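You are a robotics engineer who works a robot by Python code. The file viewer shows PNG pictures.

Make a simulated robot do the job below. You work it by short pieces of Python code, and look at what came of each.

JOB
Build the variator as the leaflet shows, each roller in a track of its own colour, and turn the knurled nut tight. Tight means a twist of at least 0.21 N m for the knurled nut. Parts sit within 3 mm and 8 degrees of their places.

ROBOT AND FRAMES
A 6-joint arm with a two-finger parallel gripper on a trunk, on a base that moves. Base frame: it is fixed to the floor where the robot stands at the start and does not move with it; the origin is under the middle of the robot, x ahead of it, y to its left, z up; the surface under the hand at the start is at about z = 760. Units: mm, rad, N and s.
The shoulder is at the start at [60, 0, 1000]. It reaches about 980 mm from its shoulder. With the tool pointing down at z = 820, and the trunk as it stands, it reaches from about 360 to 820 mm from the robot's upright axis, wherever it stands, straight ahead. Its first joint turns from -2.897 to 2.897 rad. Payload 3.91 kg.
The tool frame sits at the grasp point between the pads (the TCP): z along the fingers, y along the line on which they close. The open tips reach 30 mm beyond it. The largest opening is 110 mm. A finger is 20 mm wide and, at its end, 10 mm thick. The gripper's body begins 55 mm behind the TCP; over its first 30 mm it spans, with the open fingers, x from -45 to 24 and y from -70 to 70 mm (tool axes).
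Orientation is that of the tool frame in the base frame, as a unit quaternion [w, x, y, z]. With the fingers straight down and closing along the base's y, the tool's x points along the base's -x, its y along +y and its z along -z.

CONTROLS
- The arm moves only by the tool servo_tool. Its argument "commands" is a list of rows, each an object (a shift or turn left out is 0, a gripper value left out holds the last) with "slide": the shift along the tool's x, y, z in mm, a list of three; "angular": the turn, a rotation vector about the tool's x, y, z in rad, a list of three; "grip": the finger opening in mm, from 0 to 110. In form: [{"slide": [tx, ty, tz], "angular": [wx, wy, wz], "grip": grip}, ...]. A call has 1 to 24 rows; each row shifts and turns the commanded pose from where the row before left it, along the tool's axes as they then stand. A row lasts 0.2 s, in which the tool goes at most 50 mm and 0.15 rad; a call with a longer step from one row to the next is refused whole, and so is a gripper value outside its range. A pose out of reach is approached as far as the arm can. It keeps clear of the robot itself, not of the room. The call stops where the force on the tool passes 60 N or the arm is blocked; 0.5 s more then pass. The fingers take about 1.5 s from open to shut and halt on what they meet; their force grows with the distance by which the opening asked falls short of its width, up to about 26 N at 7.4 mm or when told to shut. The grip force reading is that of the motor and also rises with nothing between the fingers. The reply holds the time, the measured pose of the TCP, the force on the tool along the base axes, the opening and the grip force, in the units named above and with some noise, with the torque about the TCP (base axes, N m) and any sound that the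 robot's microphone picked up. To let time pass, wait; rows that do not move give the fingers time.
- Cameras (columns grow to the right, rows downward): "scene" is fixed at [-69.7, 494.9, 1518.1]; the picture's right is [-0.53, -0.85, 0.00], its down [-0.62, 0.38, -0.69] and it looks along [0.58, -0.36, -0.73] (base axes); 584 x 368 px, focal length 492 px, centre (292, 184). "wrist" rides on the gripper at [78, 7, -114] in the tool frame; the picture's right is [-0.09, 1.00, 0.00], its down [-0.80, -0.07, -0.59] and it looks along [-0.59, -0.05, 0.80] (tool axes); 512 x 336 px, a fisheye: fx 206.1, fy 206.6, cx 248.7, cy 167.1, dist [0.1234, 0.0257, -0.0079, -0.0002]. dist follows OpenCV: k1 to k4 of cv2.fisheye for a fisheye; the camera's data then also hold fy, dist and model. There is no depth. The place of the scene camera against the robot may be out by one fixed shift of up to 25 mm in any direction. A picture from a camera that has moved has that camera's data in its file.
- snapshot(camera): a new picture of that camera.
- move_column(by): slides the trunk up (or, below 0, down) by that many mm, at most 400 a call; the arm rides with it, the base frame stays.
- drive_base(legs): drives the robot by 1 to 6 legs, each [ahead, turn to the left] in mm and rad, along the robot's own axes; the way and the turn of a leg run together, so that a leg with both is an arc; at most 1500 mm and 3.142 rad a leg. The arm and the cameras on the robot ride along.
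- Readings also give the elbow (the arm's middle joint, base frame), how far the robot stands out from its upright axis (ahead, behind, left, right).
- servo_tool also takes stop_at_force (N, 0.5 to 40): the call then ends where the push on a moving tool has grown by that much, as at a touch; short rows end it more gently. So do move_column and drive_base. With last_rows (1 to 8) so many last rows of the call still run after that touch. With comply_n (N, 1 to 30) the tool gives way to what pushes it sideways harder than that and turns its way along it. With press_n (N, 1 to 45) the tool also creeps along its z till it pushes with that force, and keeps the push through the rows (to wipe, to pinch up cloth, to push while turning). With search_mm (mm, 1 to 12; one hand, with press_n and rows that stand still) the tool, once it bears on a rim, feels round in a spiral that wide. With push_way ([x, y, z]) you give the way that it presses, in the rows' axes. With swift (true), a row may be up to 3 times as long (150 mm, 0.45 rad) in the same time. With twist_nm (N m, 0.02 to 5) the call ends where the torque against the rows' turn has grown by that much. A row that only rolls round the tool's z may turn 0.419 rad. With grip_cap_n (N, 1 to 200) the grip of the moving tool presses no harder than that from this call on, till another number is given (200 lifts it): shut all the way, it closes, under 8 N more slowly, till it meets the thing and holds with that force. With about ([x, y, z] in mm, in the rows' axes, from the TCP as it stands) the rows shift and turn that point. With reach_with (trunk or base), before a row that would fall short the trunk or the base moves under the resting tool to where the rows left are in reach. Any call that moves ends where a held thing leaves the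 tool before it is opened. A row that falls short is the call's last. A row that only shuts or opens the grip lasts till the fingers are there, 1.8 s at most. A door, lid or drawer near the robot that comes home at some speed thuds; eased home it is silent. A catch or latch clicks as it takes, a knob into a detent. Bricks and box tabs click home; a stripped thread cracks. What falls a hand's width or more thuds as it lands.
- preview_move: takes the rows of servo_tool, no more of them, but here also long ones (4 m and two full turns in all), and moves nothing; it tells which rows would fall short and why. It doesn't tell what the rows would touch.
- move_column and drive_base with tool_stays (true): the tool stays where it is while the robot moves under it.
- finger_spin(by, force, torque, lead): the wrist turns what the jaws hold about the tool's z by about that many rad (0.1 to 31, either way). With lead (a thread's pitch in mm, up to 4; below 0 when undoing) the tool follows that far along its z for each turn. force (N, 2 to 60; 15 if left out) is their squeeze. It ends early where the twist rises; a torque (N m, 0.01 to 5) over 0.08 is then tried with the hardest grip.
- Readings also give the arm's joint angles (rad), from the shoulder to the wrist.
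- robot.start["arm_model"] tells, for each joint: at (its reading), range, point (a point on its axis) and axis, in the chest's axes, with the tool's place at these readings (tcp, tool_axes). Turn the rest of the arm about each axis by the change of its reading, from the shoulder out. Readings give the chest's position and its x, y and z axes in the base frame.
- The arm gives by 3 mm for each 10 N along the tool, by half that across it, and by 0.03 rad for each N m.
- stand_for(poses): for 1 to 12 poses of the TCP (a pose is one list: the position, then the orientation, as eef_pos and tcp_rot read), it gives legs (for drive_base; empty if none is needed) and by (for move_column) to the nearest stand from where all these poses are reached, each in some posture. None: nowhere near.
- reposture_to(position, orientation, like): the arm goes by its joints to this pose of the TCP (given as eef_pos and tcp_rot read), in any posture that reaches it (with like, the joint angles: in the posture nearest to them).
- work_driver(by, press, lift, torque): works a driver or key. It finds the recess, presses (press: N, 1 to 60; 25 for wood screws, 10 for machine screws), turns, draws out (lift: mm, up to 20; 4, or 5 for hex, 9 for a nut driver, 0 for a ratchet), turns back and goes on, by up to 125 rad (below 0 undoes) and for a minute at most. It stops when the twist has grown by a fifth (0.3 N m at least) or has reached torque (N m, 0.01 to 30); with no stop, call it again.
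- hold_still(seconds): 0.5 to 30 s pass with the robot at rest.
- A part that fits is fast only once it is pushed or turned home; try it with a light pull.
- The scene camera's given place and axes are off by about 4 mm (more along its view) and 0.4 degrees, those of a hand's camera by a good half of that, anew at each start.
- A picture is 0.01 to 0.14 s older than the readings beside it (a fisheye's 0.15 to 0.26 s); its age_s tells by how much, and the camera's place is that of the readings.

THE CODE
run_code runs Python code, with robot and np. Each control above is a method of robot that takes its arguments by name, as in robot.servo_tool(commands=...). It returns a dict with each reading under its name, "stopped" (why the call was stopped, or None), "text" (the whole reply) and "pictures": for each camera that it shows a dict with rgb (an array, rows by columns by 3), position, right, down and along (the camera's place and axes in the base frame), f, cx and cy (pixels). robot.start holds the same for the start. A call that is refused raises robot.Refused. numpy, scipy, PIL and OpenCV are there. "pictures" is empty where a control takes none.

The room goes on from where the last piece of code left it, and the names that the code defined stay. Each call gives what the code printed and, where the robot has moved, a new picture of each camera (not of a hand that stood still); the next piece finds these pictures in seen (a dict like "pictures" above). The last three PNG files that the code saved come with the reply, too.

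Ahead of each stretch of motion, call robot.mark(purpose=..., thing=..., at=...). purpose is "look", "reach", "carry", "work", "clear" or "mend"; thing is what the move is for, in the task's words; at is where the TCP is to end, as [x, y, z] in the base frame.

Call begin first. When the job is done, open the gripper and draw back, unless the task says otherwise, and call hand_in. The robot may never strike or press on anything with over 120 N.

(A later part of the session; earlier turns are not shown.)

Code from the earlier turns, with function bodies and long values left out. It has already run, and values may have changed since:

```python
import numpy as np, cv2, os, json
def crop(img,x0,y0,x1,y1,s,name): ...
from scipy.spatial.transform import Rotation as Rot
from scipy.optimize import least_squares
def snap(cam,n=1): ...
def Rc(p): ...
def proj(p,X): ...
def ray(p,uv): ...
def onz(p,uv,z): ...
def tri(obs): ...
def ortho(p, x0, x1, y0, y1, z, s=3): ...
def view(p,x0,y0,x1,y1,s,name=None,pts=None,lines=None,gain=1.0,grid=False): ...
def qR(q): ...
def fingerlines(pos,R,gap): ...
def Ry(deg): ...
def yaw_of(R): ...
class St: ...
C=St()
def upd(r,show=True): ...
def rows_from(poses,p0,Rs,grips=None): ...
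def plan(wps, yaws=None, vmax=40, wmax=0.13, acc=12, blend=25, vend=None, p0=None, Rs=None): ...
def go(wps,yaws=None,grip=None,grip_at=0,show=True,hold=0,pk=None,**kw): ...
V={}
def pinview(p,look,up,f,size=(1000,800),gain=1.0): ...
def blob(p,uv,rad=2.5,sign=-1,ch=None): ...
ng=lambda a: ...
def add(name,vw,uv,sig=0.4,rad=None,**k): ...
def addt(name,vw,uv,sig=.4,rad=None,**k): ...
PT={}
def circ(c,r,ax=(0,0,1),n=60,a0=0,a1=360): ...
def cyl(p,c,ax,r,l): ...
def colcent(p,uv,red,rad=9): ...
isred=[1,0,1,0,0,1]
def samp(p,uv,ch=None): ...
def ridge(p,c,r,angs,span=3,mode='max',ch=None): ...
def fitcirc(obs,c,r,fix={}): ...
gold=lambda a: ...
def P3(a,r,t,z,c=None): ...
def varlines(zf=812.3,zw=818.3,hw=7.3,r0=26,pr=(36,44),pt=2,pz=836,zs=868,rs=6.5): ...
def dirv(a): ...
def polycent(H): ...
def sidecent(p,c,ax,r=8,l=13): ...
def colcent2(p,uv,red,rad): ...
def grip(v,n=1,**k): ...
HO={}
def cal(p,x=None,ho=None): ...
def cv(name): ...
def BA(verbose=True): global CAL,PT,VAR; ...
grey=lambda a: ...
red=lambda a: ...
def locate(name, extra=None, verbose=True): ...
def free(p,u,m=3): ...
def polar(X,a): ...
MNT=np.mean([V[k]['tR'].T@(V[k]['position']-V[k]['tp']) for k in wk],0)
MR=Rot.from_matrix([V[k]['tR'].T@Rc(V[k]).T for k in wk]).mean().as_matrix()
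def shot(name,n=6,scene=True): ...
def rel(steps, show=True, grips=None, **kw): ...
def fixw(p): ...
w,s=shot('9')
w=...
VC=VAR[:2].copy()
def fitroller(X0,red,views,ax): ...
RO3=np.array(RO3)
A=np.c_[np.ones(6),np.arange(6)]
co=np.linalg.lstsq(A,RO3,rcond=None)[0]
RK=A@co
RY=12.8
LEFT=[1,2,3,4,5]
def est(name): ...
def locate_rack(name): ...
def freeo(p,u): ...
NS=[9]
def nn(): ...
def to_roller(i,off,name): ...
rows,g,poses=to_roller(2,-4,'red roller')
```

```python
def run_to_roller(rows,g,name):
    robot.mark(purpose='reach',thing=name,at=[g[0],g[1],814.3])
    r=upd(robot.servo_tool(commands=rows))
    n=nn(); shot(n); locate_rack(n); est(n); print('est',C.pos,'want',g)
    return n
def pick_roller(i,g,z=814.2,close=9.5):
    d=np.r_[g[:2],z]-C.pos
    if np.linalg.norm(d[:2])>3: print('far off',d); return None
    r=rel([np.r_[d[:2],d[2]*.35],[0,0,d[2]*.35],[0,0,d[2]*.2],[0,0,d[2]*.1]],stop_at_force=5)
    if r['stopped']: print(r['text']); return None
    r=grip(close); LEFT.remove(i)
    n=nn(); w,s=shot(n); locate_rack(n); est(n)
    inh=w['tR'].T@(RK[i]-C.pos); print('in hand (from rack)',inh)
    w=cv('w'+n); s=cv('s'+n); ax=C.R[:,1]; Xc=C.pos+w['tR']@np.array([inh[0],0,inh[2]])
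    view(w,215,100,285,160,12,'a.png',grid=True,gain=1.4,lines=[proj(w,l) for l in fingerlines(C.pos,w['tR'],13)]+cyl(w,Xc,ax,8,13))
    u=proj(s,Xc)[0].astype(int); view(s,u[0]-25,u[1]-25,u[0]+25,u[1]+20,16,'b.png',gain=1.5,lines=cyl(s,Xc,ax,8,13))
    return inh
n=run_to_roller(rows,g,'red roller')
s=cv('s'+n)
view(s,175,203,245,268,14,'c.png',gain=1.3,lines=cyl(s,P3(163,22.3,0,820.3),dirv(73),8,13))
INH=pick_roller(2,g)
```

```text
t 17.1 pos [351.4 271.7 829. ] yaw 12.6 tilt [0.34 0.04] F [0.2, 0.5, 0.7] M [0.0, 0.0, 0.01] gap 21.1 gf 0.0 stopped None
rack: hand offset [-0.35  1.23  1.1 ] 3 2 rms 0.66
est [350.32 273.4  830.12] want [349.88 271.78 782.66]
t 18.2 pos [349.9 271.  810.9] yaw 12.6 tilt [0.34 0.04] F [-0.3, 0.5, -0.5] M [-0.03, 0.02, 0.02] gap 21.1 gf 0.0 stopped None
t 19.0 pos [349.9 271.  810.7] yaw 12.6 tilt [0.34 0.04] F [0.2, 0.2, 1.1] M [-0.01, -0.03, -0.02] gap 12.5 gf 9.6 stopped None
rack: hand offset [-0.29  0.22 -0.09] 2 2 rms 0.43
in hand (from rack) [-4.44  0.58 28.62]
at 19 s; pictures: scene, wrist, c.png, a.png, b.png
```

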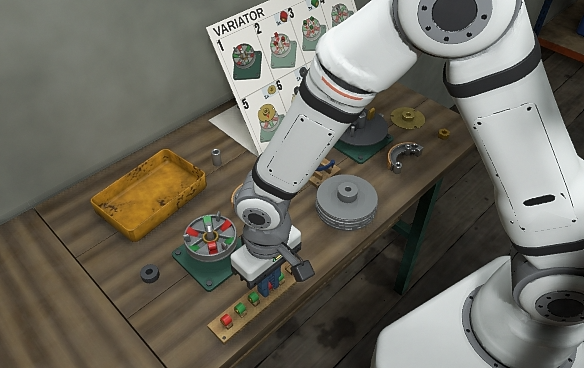

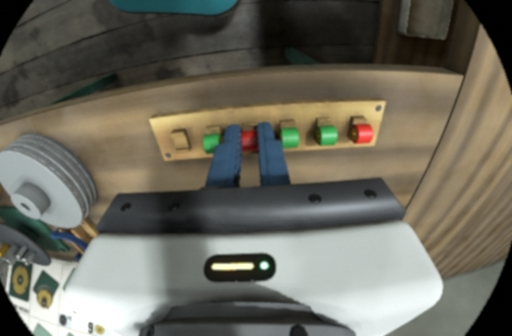

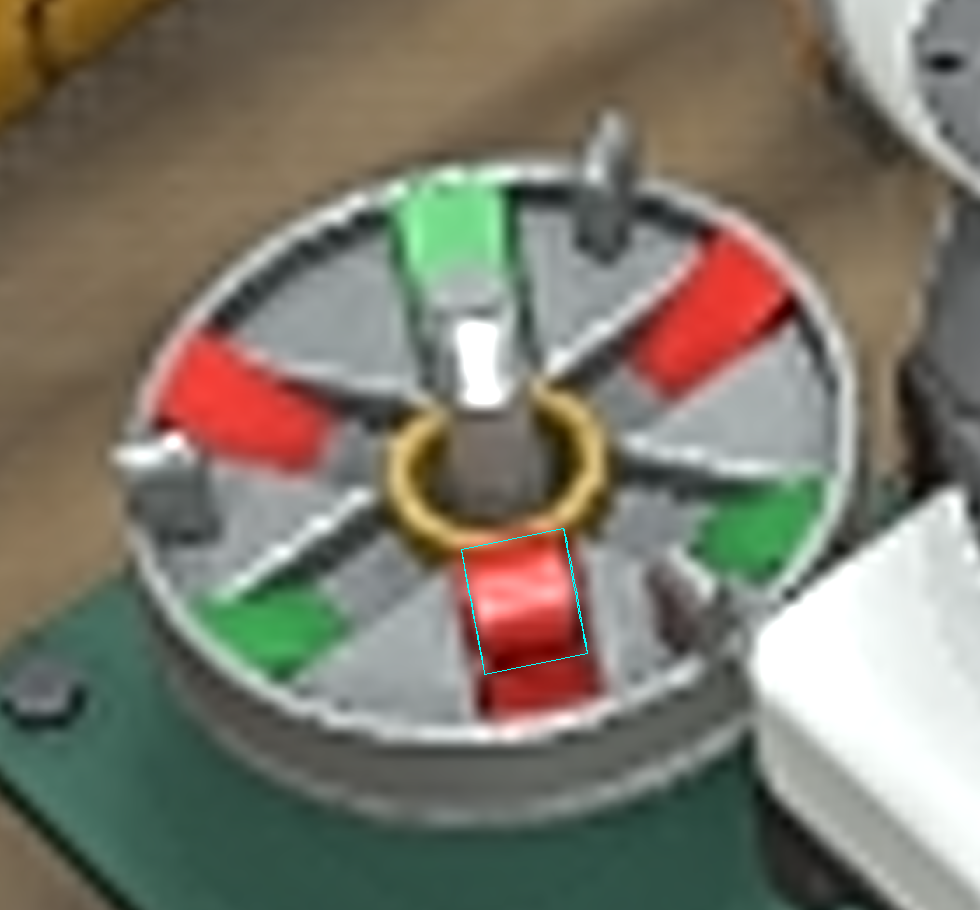

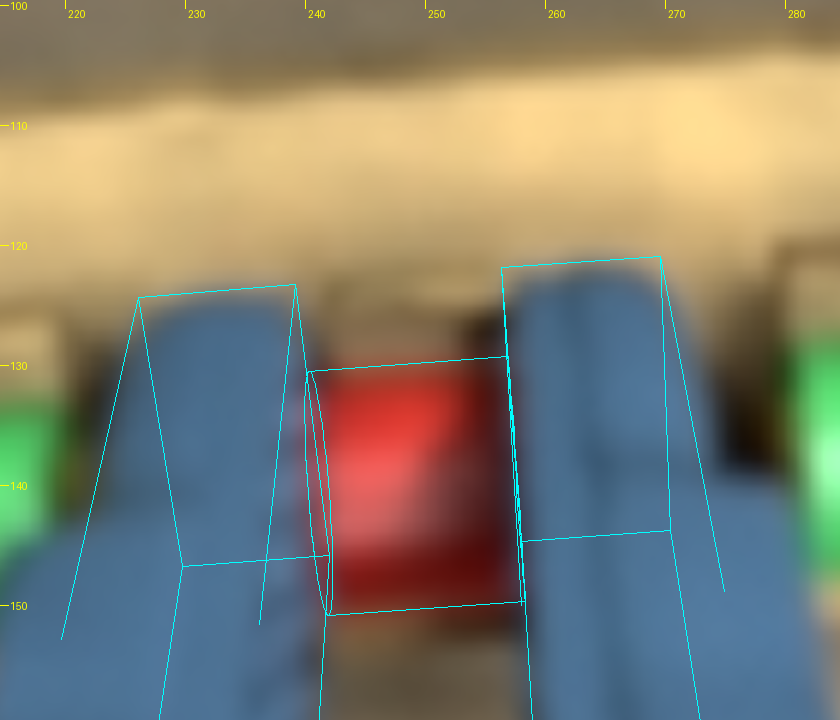

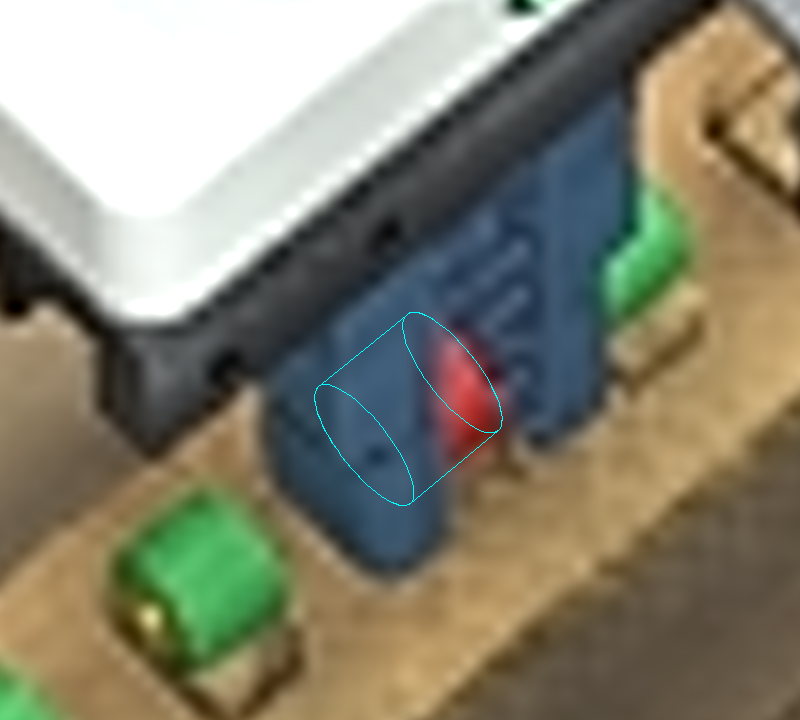

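```python
LV=varlines(zf=812.3,zw=819,pr=(36,45),pz=834.5,zs=857,rs=5)
def carry_roller(a,psi,inh,name,rr=22.7,zh=868,ztop=912):
    t=P3(a,rr,0,0)-Ry(psi)@np.array([inh[0],0,0]); t[2]=zh
    robot.mark(purpose='carry',thing=name,at=[t[0],t[1],853])
    p=C.pos.copy(); y=yaw_of(C.R)
    poses=plan([[p[0],p[1],ztop-12],[t[0],t[1],ztop+3],t],[y,psi,psi],vmax=32,acc=9,vend=6,blend=[55,16])
    for q,Q in poses:
        if np.linalg.norm(q[:2]-VC)<70: print(q,'%.1f'%yaw_of(Q),polar(q,a))
    r=upd(robot.servo_tool(commands=rows_from(poses,C.pos,C.R)))
    return check_roller(a,inh)
def check_roller(a,inh):
    n=nn(); w,s=shot(n); ho,e=locate(n); est(n)
    X=C.pos+w['tR']@np.array([inh[0],-.3,inh[2]]); print('tcp r,t,z',polar(C.pos,a),'roller',polar(X,a))
    w=cv('w'+n); s=cv('s'+n); ax=w['tR'][:,1]
    view(w,180,75,320,195,8,'a.png',grid=True,gain=1.2,lines=[proj(w,l) for l in LV]+cyl(w,X,ax,8,13),pts=e)
    view(s,175,200,245,268,14,'b.png',gain=1.5,lines=cyl(s,X,ax,8,13))
    return X
X=carry_roller(43,43,INH,'red roller')
```

```text
[418.14 299.41 907.35] 27.5 [-54.12  27.26 907.35]
[446.63 311.12 910.4 ] 33.7 [-25.3  16.4 910.4]
[473.33 322.11 913.25] 39.5 [  1.72   6.23 913.25]
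[489.42 328.73 902.8 ] 42.9 [ 18.01   0.09 902.8 ]
[489.67 328.83 885.41] 43.0 [ 18.26  -0.   885.41]
[489.67 328.83 873.8 ] 43.0 [ 18.26  -0.   873.8 ]
[489.67 328.83 868.  ] 43.0 [ 18.26  -0.   868.  ]
t 21.9 pos [491.8 327.6 869.6] yaw 42.9 tilt [-0.21 -0.08] F [0.2, 0.3, 0.0] M [-0.01, 0.04, 0.0] gap 12.5 gf 9.5 stopped None
hand offset [-0.55 -0.27 -0.22] n 23 3 rms 0.5145047997759371
tcp r,t,z [ 18.98  -1.54 868.91] roller [ 23.32  -1.82 840.28]
at 22 s; pictures: scene, wrist, a.png, b.png
```

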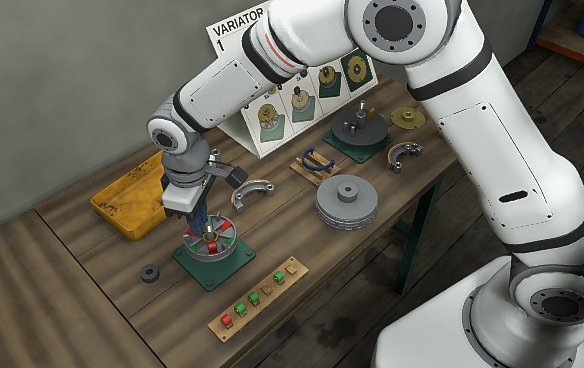

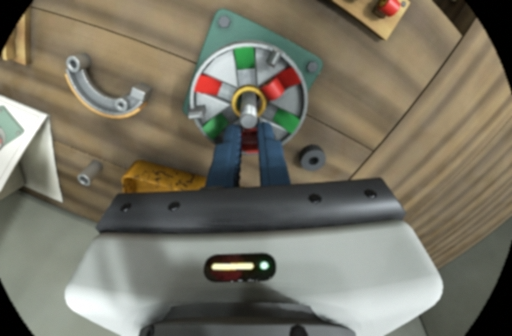

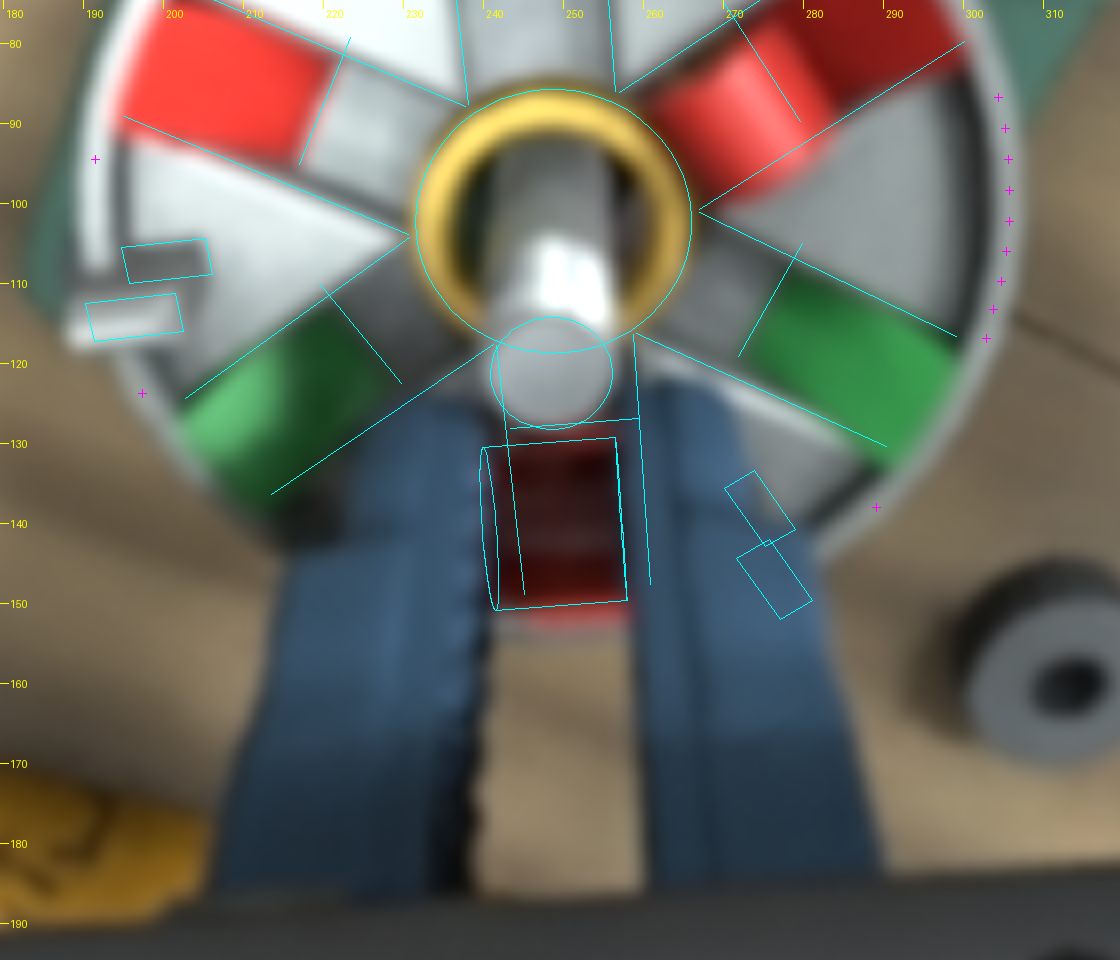

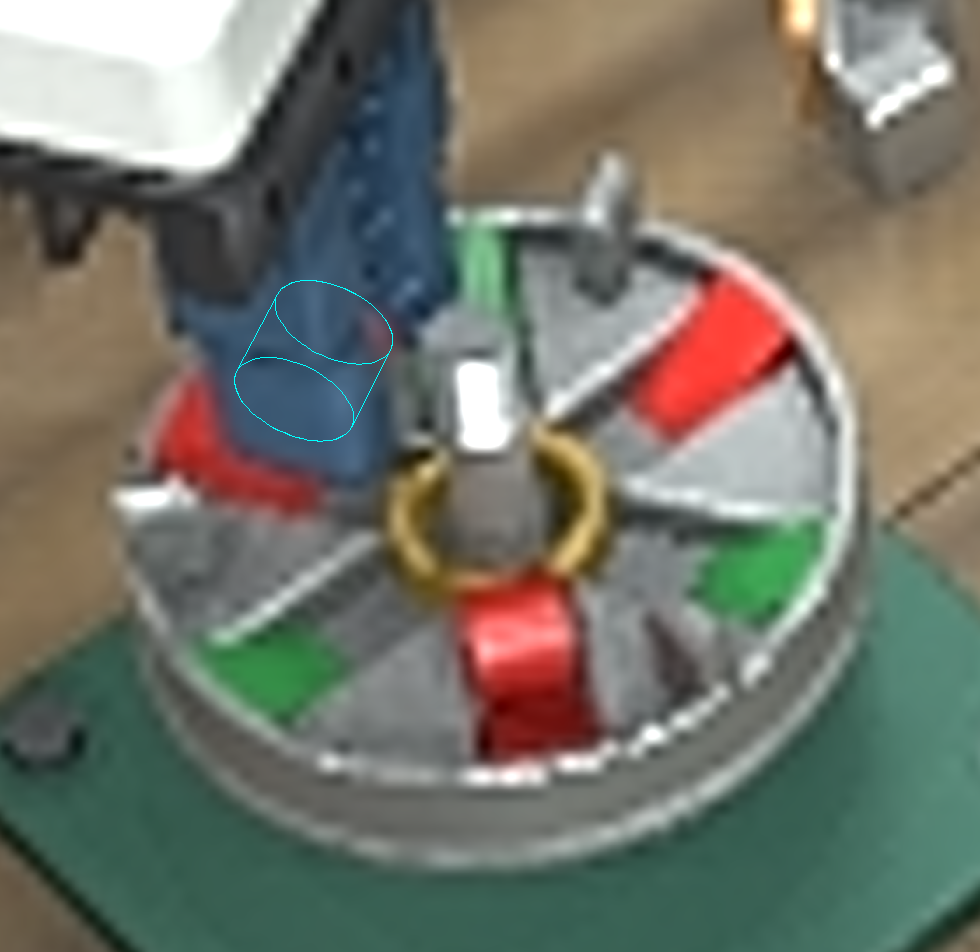

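```python
def lower_roller(a,X,inh,zc,rr=22.8,steps=(.4,.35,.25)):
    d=P3(a,rr,0,zc)-X
    r=rel([np.r_[d[:2],d[2]*steps[0]]]+[[0,0,d[2]*f] for f in steps[1:]],stop_at_force=4)
    if r['stopped']: print(r['text'])
    return check_roller(a,inh),r
robot.mark(purpose='carry',thing='red roller',at=P3(43,18.3,0,851).tolist())
X,r=lower_roller(43,X,INH,829)
pl=polar(X,43)
if not r['stopped'] and abs(pl[1])<1.3:
    X,r=lower_roller(43,X,INH,822.3,steps=(.25,.45,.3))
```

```text
t 22.9 pos [488.3 329.6 856.2] yaw 42.9 tilt [-0.21 -0.08] F [0.8, 0.0, 0.3] M [-0.02, -0.01, -0.01] gap 12.5 gf 9.4 stopped None
hand offset [0.17 1.07 2.33] n 23 3 rms 0.7649664770326379
tcp r,t,z [ 18.92   2.03 859.39] roller [ 23.26   1.74 830.76]
at 23 s; pictures: scene, wrist, a.png, b.png
```

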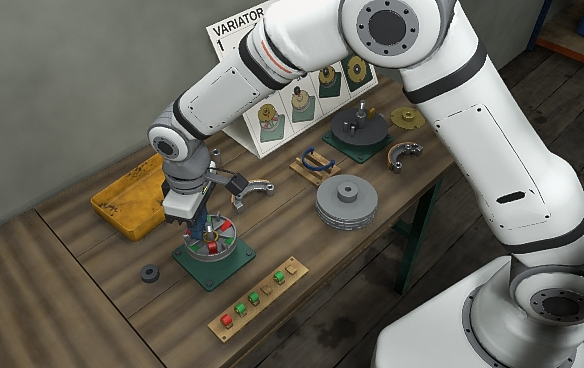

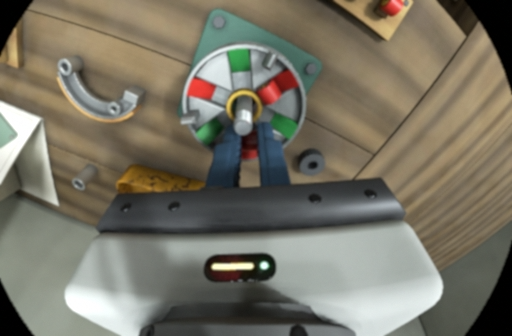

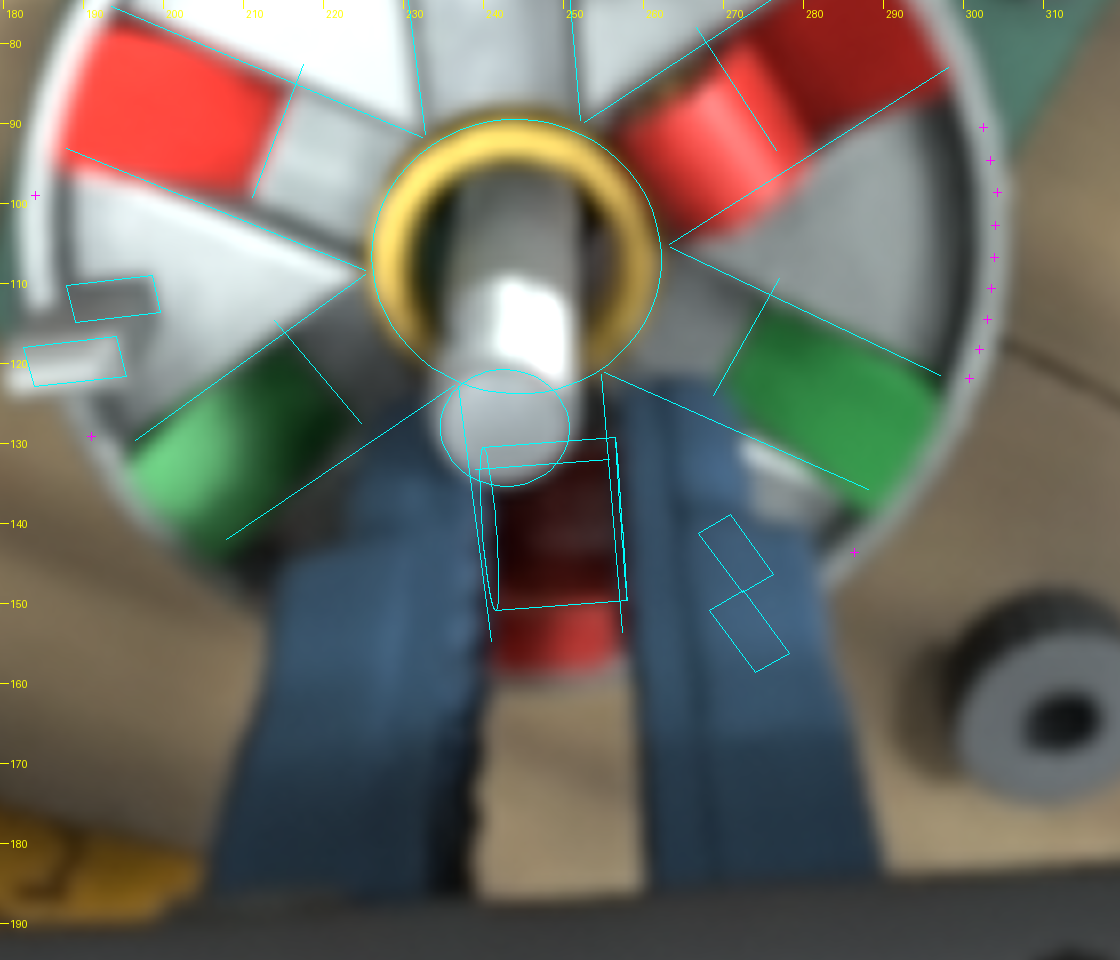

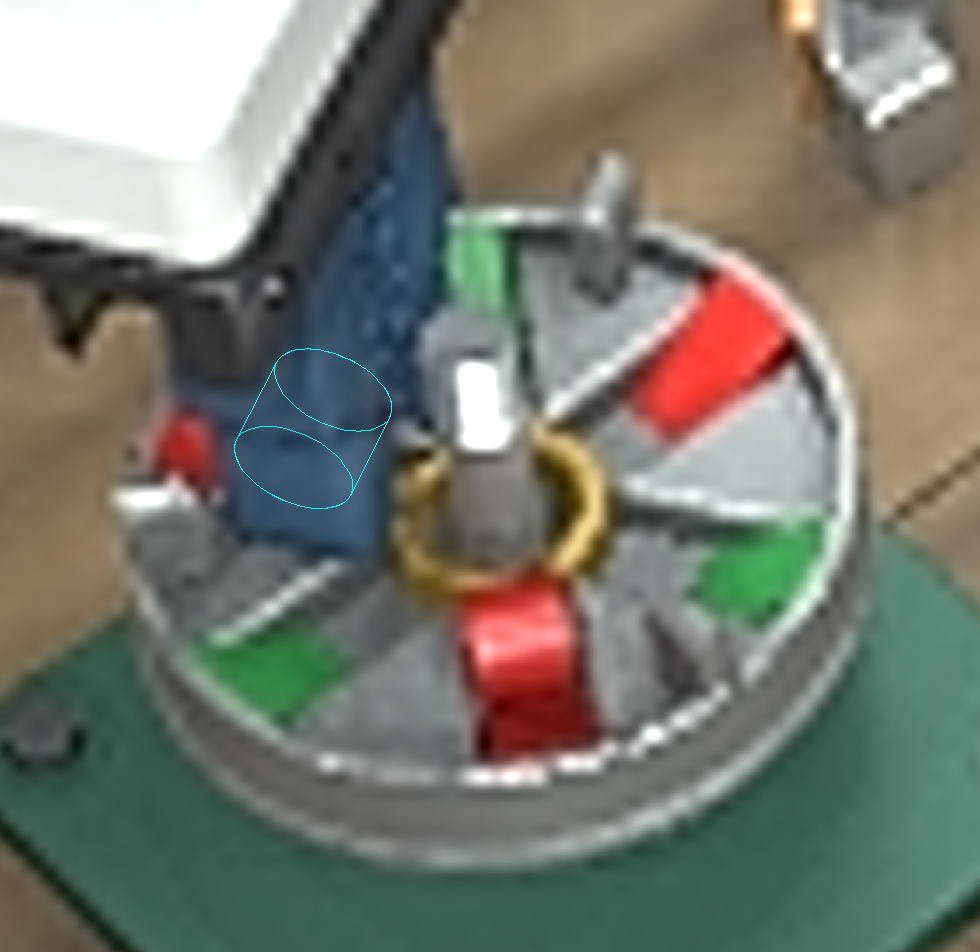

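```python
d=-1.3*dirv(133)-.3*dirv(43)
r=rel([d+[0,0,-1],[0,0,-1]],stop_at_force=4)
X=check_roller(43,INH)
for k in('w11','w12','w13','w14'):
    if k in V: p=V[k]; print(k,p['raw'][3],p['raw'][0]-p['tR']@MNT,p['tp']+HO[k[1:]])
```

```text
t 23.6 pos [489.8 328.  855.7] yaw 42.9 tilt [-0.21 -0.08] F [-0.2, 0.1, 0.2] M [-0.01, 0.0, 0.0] gap 12.5 gf 9.0 stopped None
hand offset [-0.57 -0.07  0.34] n 23 3 rms 0.48472353197734747
tcp r,t,z [ 17.55   0.17 856.34] roller [ 21.9   -0.08 827.71]
w11 [349.9 271.  810.7] [349.32 270.75 812.27] [349.37 271.12 811.24]
w12 [491.8 327.6 869.6] [491.8  329.76 868.43] [491.25 328.2  868.91]
w13 [488.3 329.6 856.2] [489.04 329.85 858.35] [488.77 330.77 859.39]
w14 [489.8 328.  855.7] [489.28 329.35 856.46] [489.03 328.47 856.34]
at 24 s; pictures: scene, wrist, a.png, b.png
```

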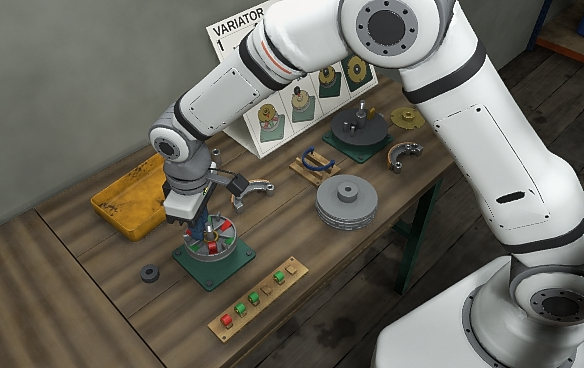

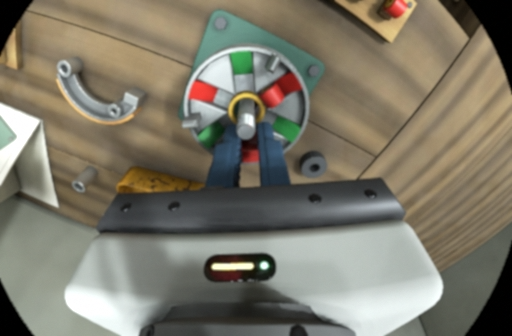

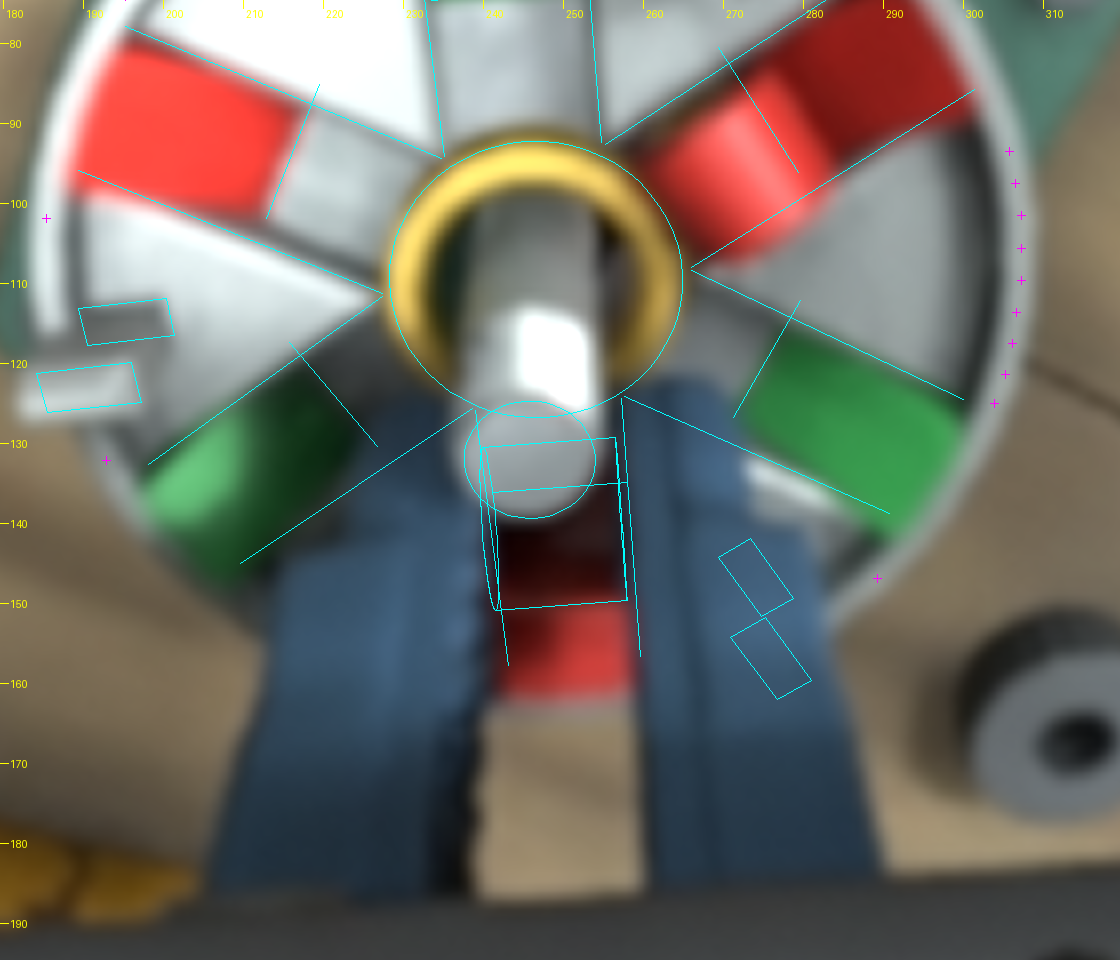

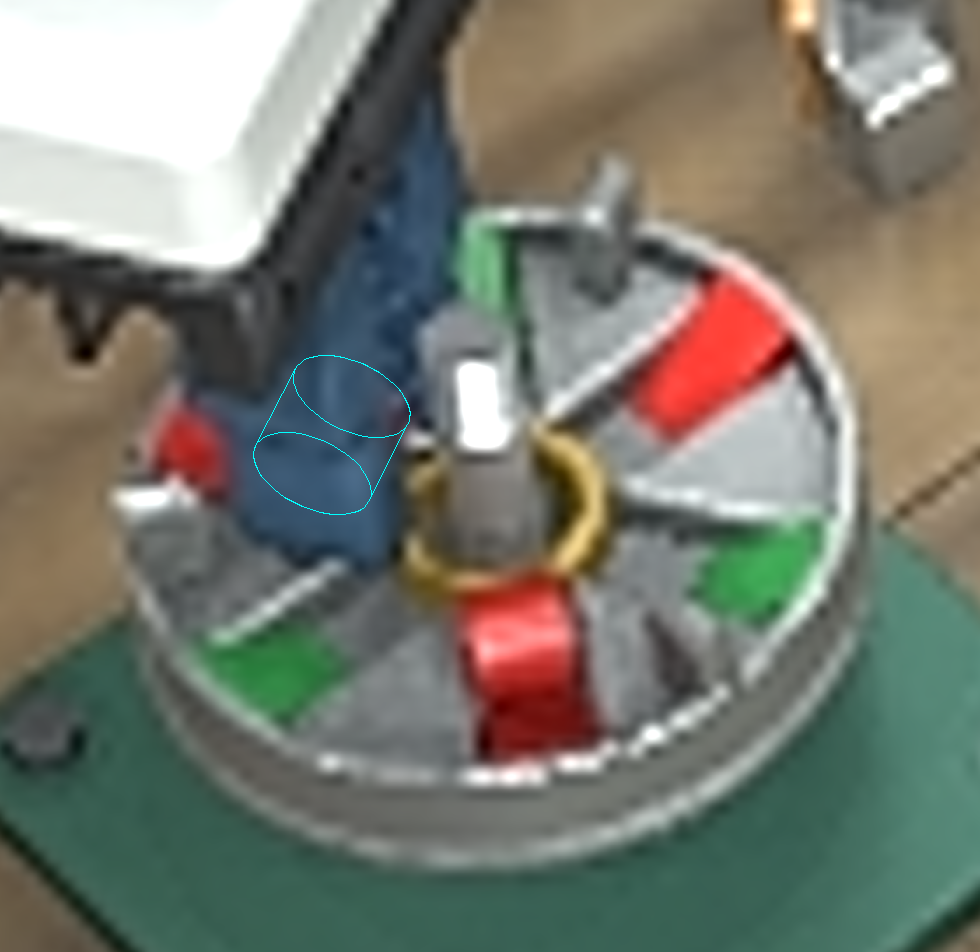

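```python
d=.4*dirv(43)
r=rel([d+[0,0,-2],[0,0,-2],[0,0,-1.5]],stop_at_force=4)
X=check_roller(43,INH); pl=polar(X,43)
if pl[2]<824.5 and abs(pl[1])<1.2:
    robot.mark(purpose='clear',thing='red roller',at=C.pos.tolist())
    p=C.pos.copy(); r=grip(16.5); C.pos=p
    n=nn(); w,s=shot(n); view(w,180,75,320,195,8,'c.png',grid=True,gain=1.6)
```

```text
t 24.5 pos [489.  328.3 851.8] yaw 42.9 tilt [-0.17 -0.19] F [0.8, -1.0, 1.7] M [-0.04, -0.01, 0.03] gap 12.5 gf 9.1 stopped None
hand offset [ 0.26 -0.01  0.89] n 23 3 rms 0.5634597490273883
tcp r,t,z [ 17.46  -0.14 852.6 ] roller [ 21.74  -0.45 823.96]
t 25.0 pos [489.1 328.4 851.8] yaw 42.9 tilt [-0.17 -0.19] F [0.4, -0.3, 0.2] M [-0.06, -0.01, 0.01] gap 16.2 gf 0.0 stopped None
at 25 s; pictures: scene, wrist, a.png, b.png, c.png
```

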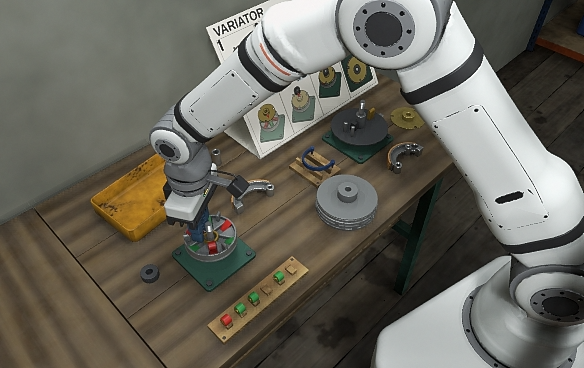

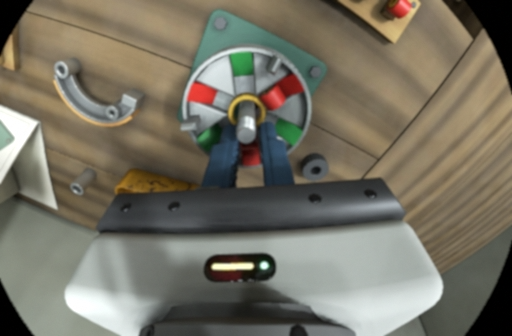

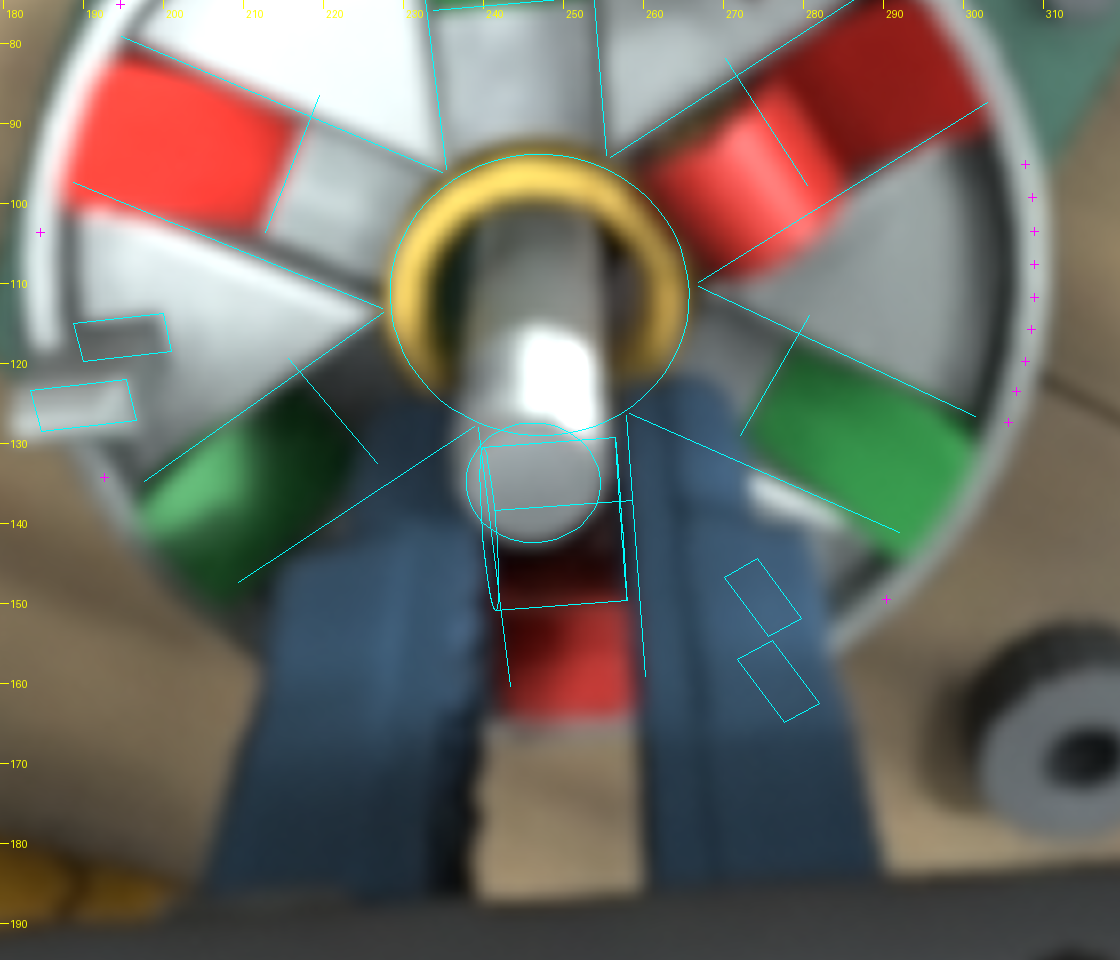

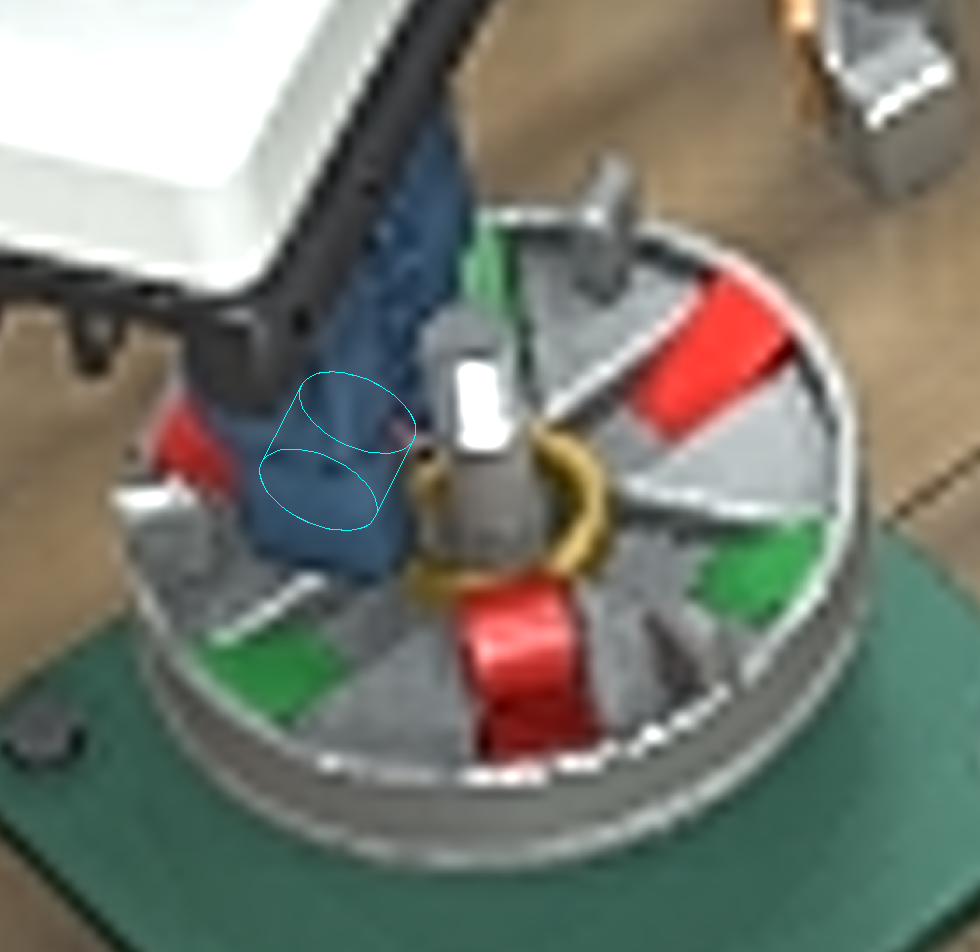

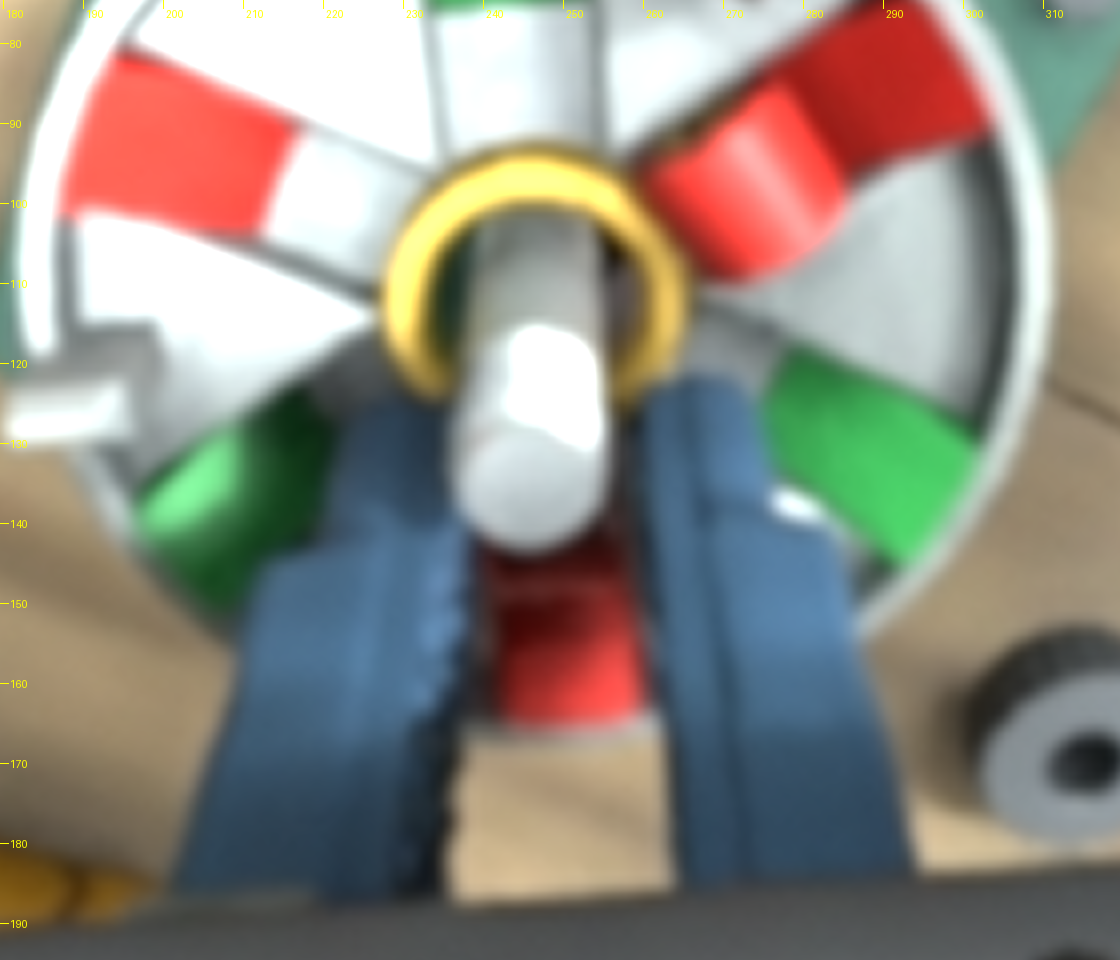

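```python
def to_roller(i,off,name,ztop=912):
    g=RK[i]+off*dirv(RY); p=C.pos.copy(); y=yaw_of(C.R)
    poses=plan([[p[0],p[1],ztop],[g[0],g[1],890],[g[0],g[1],826]],[y,RY,RY],vmax=32,acc=8,vend=6,blend=[14,45])
    gr=[None]*len(poses); k=next(j for j,(q,_) in enumerate(poses) if q[2]>893); gr[k]=21; C.grip=21
    rows=rows_from(poses,C.pos,C.R,gr)
    for q,Q in poses:
        if np.linalg.norm(q[:2]-VC)<70: print(q,'%.1f'%yaw_of(Q))
    return rows,g,poses
def seat_view(n,angs,name='c.png'):
    s=cv('s'+n); view(s,175,203,245,268,14,name,gain=1.3,lines=sum([cyl(s,P3(a,22.3,0,820.3),dirv(a+90),8,13)[:1] for a in angs],[]))
rows,g,poses=to_roller(5,4,'red roller')
n=run_to_roller(rows,g,'red roller'); seat_view(n,[163,43])
print(V['w'+n]['raw'][3],V['w'+n]['raw'][0]-V['w'+n]['tR']@MNT)
```

```text
[489.18 328.18 860.4 ] 42.9
[489.18 328.18 876.  ] 42.9
[489.14 328.19 899.39] 42.9
[465.26 333.43 908.52] 38.2
[435.1  340.05 904.13] 32.1
t 27.9 pos [340.3 360.3 826.7] yaw 12.7 tilt [0.34 0.04] F [0.4, -0.4, -0.3] M [0.03, 0.0, 0.04] gap 21.4 gf 0.0 stopped None
rack: hand offset [-2.08  0.74 -0.33] 3 2 rms 1.03
est [338.61 362.14 826.21] want [338.03 361.35 782.66]
[340.3 360.3 826.7] [341.27 363.04 826.31]
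at 28 s; pictures: scene, wrist, c.png
```

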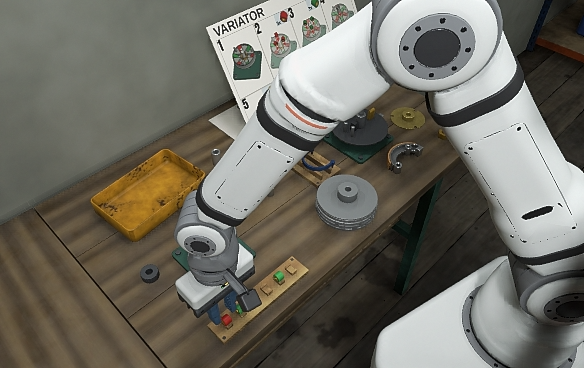

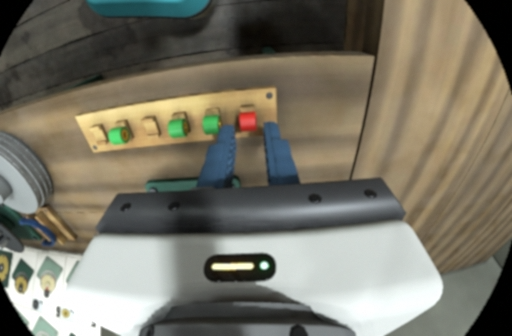

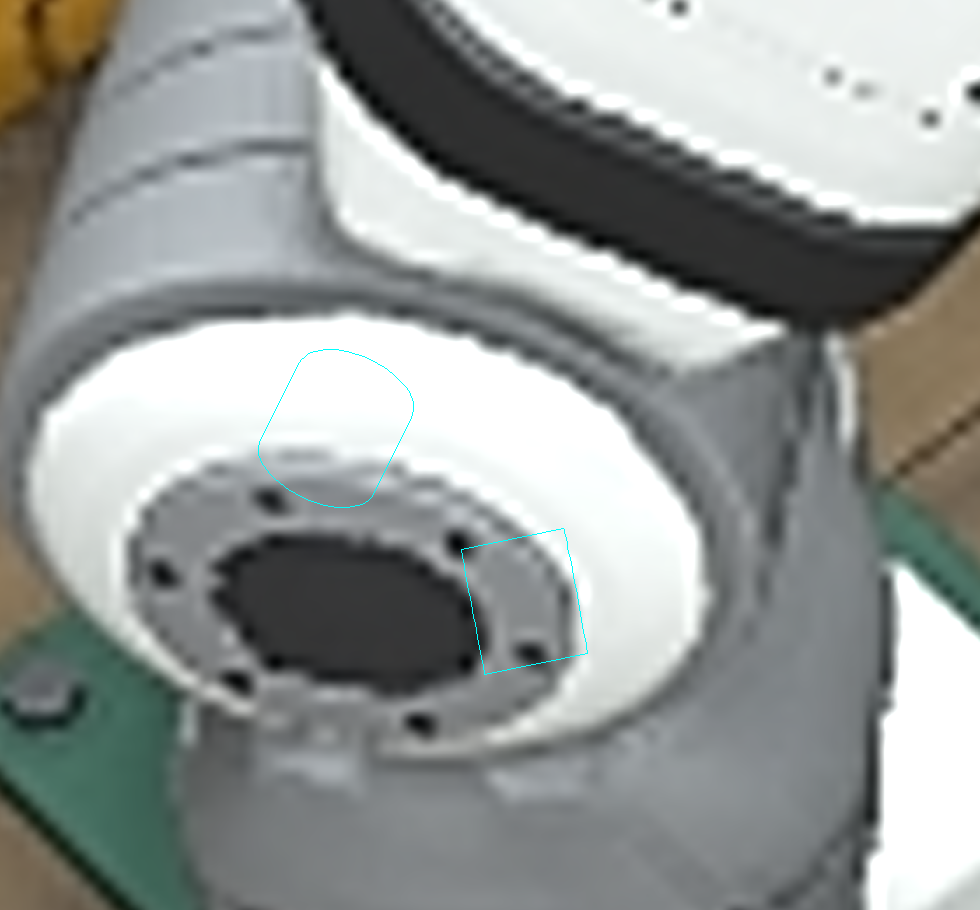

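```python
w=cv('w'+n); s=cv('s'+n); ax=dirv(RY+90)
view(w,70,75,300,165,6.5,'a.png',grid=True,gain=1.2,lines=[proj(w,l) for l in fingerlines(C.pos,w['tR'],21.5)]+sum([cyl(w,RK[i],ax,8,13) for i in LEFT],[]),pts=proj(w,[PT['rs1'],PT['rs2']]))
view(s,195,280,265,345,14,'b.png',gain=1.5,lines=[proj(s,l) for l in fingerlines(C.pos,w['tR'],21.5)]+sum([cyl(s,RK[i],ax,8,13) for i in LEFT],[]))
```

```text
at 28 s; pictures: a.png, b.png
```

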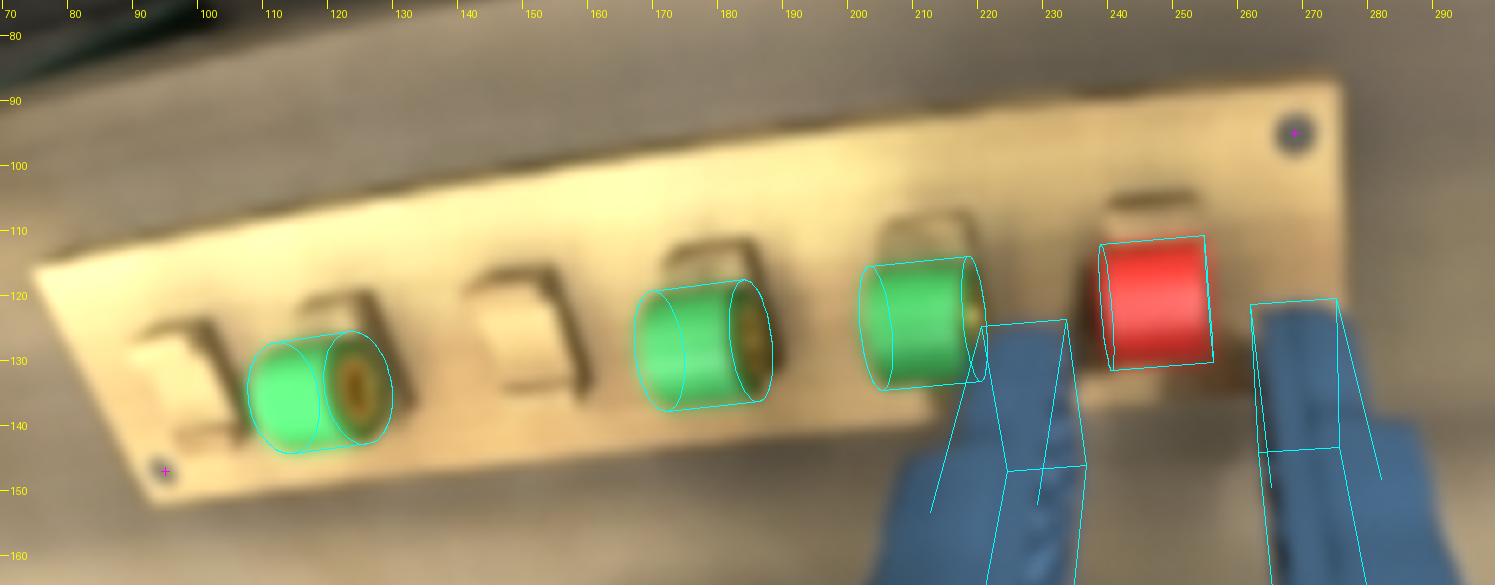

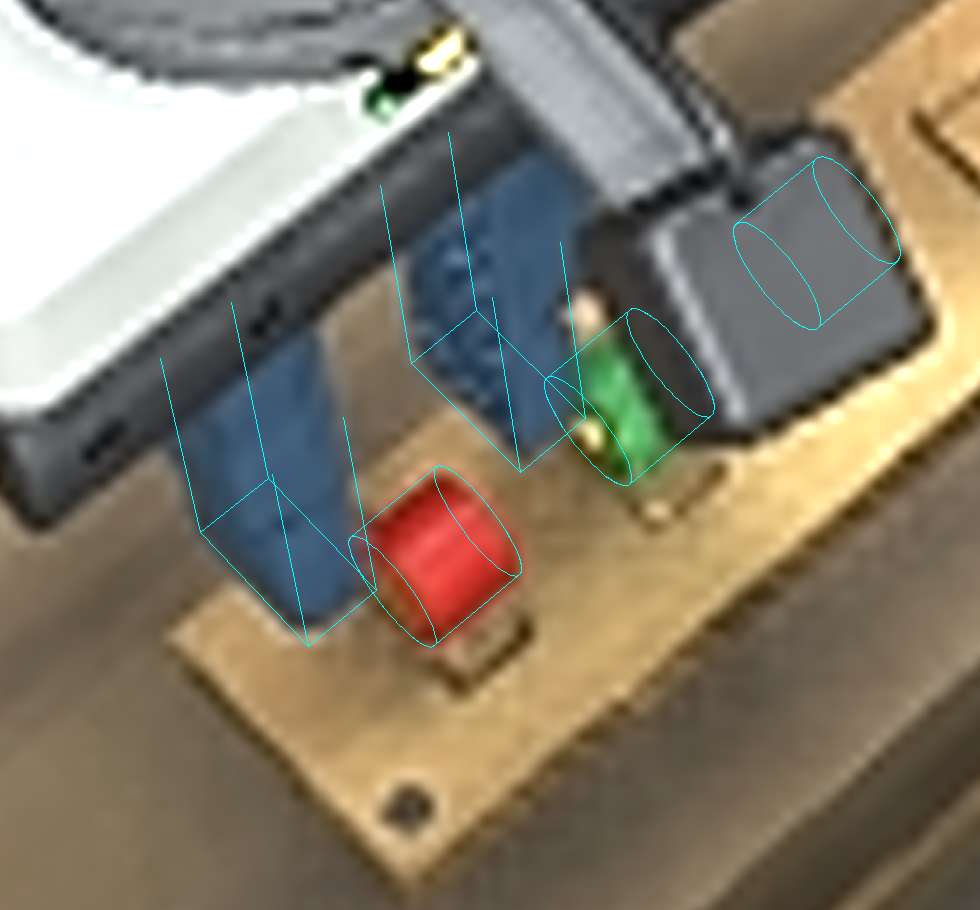

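```python
INH=pick_roller(5,g,z=813.8)
if INH is not None and 11.5<C.r['finger_gap']<13.5 and C.r['gripper_force']>5:
    os.replace('a.png','c.png')
    X=carry_roller(-77,103,INH,'red roller',ztop=905)
```

```text
t 29.1 pos [338.7 360.4 811.3] yaw 12.7 tilt [0.34 0.04] F [-0.4, -0.3, -0.1] M [0.0, -0.02, -0.04] gap 21.4 gf 0.0 stopped None
t 29.6 pos [338.7 360.5 811.2] yaw 12.7 tilt [0.34 0.04] F [0.4, -1.1, 0.6] M [-0.02, 0.01, 0.04] gap 12.7 gf 9.6 stopped None
rack: hand offset [-0.96  1.31 -0.29] 2 2 rms 0.95
in hand (from rack) [ 4.53 -0.58 28.69]
[411.69 329.3  900.75] 59.4 [-27.13 -60.06 900.75]
[423.32 324.12 901.98] 66.8 [-19.46 -49.9  901.98]
[434.94 318.94 903.2 ] 74.1 [-11.8  -39.74 903.2 ]
[446.57 313.76 904.43] 81.5 [ -4.14 -29.57 904.43]
[458.2  308.57 905.66] 88.9 [  3.53 -19.41 905.66]
[469.1  303.72 906.58] 95.8 [ 10.71  -9.88 906.58]
[477.81 299.83 902.37] 101.4 [ 16.46  -2.26 902.37]
[480.4  298.68 885.84] 103.0 [ 18.17   0.   885.84]
[480.4  298.68 873.95] 103.0 [ 18.17   0.   873.95]
[480.4  298.68 868.  ] 103.0 [ 18.17   0.   868.  ]
t 33.5 pos [479.5 297.4 867.4] yaw 103.2 tilt [-0.32 -0.04] F [0.7, -0.6, 0.3] M [0.04, 0.0, 0.01] gap 12.6 gf 9.4 stopped None
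hand offset [0.96 0.37 2.87] n 22 3 rms 0.9564765715457239
tcp r,t,z [ 18.81  -0.21 870.25] roller [ 23.31  -0.05 841.56]
at 34 s; pictures: scene, wrist, c.png, a.png, b.png
```

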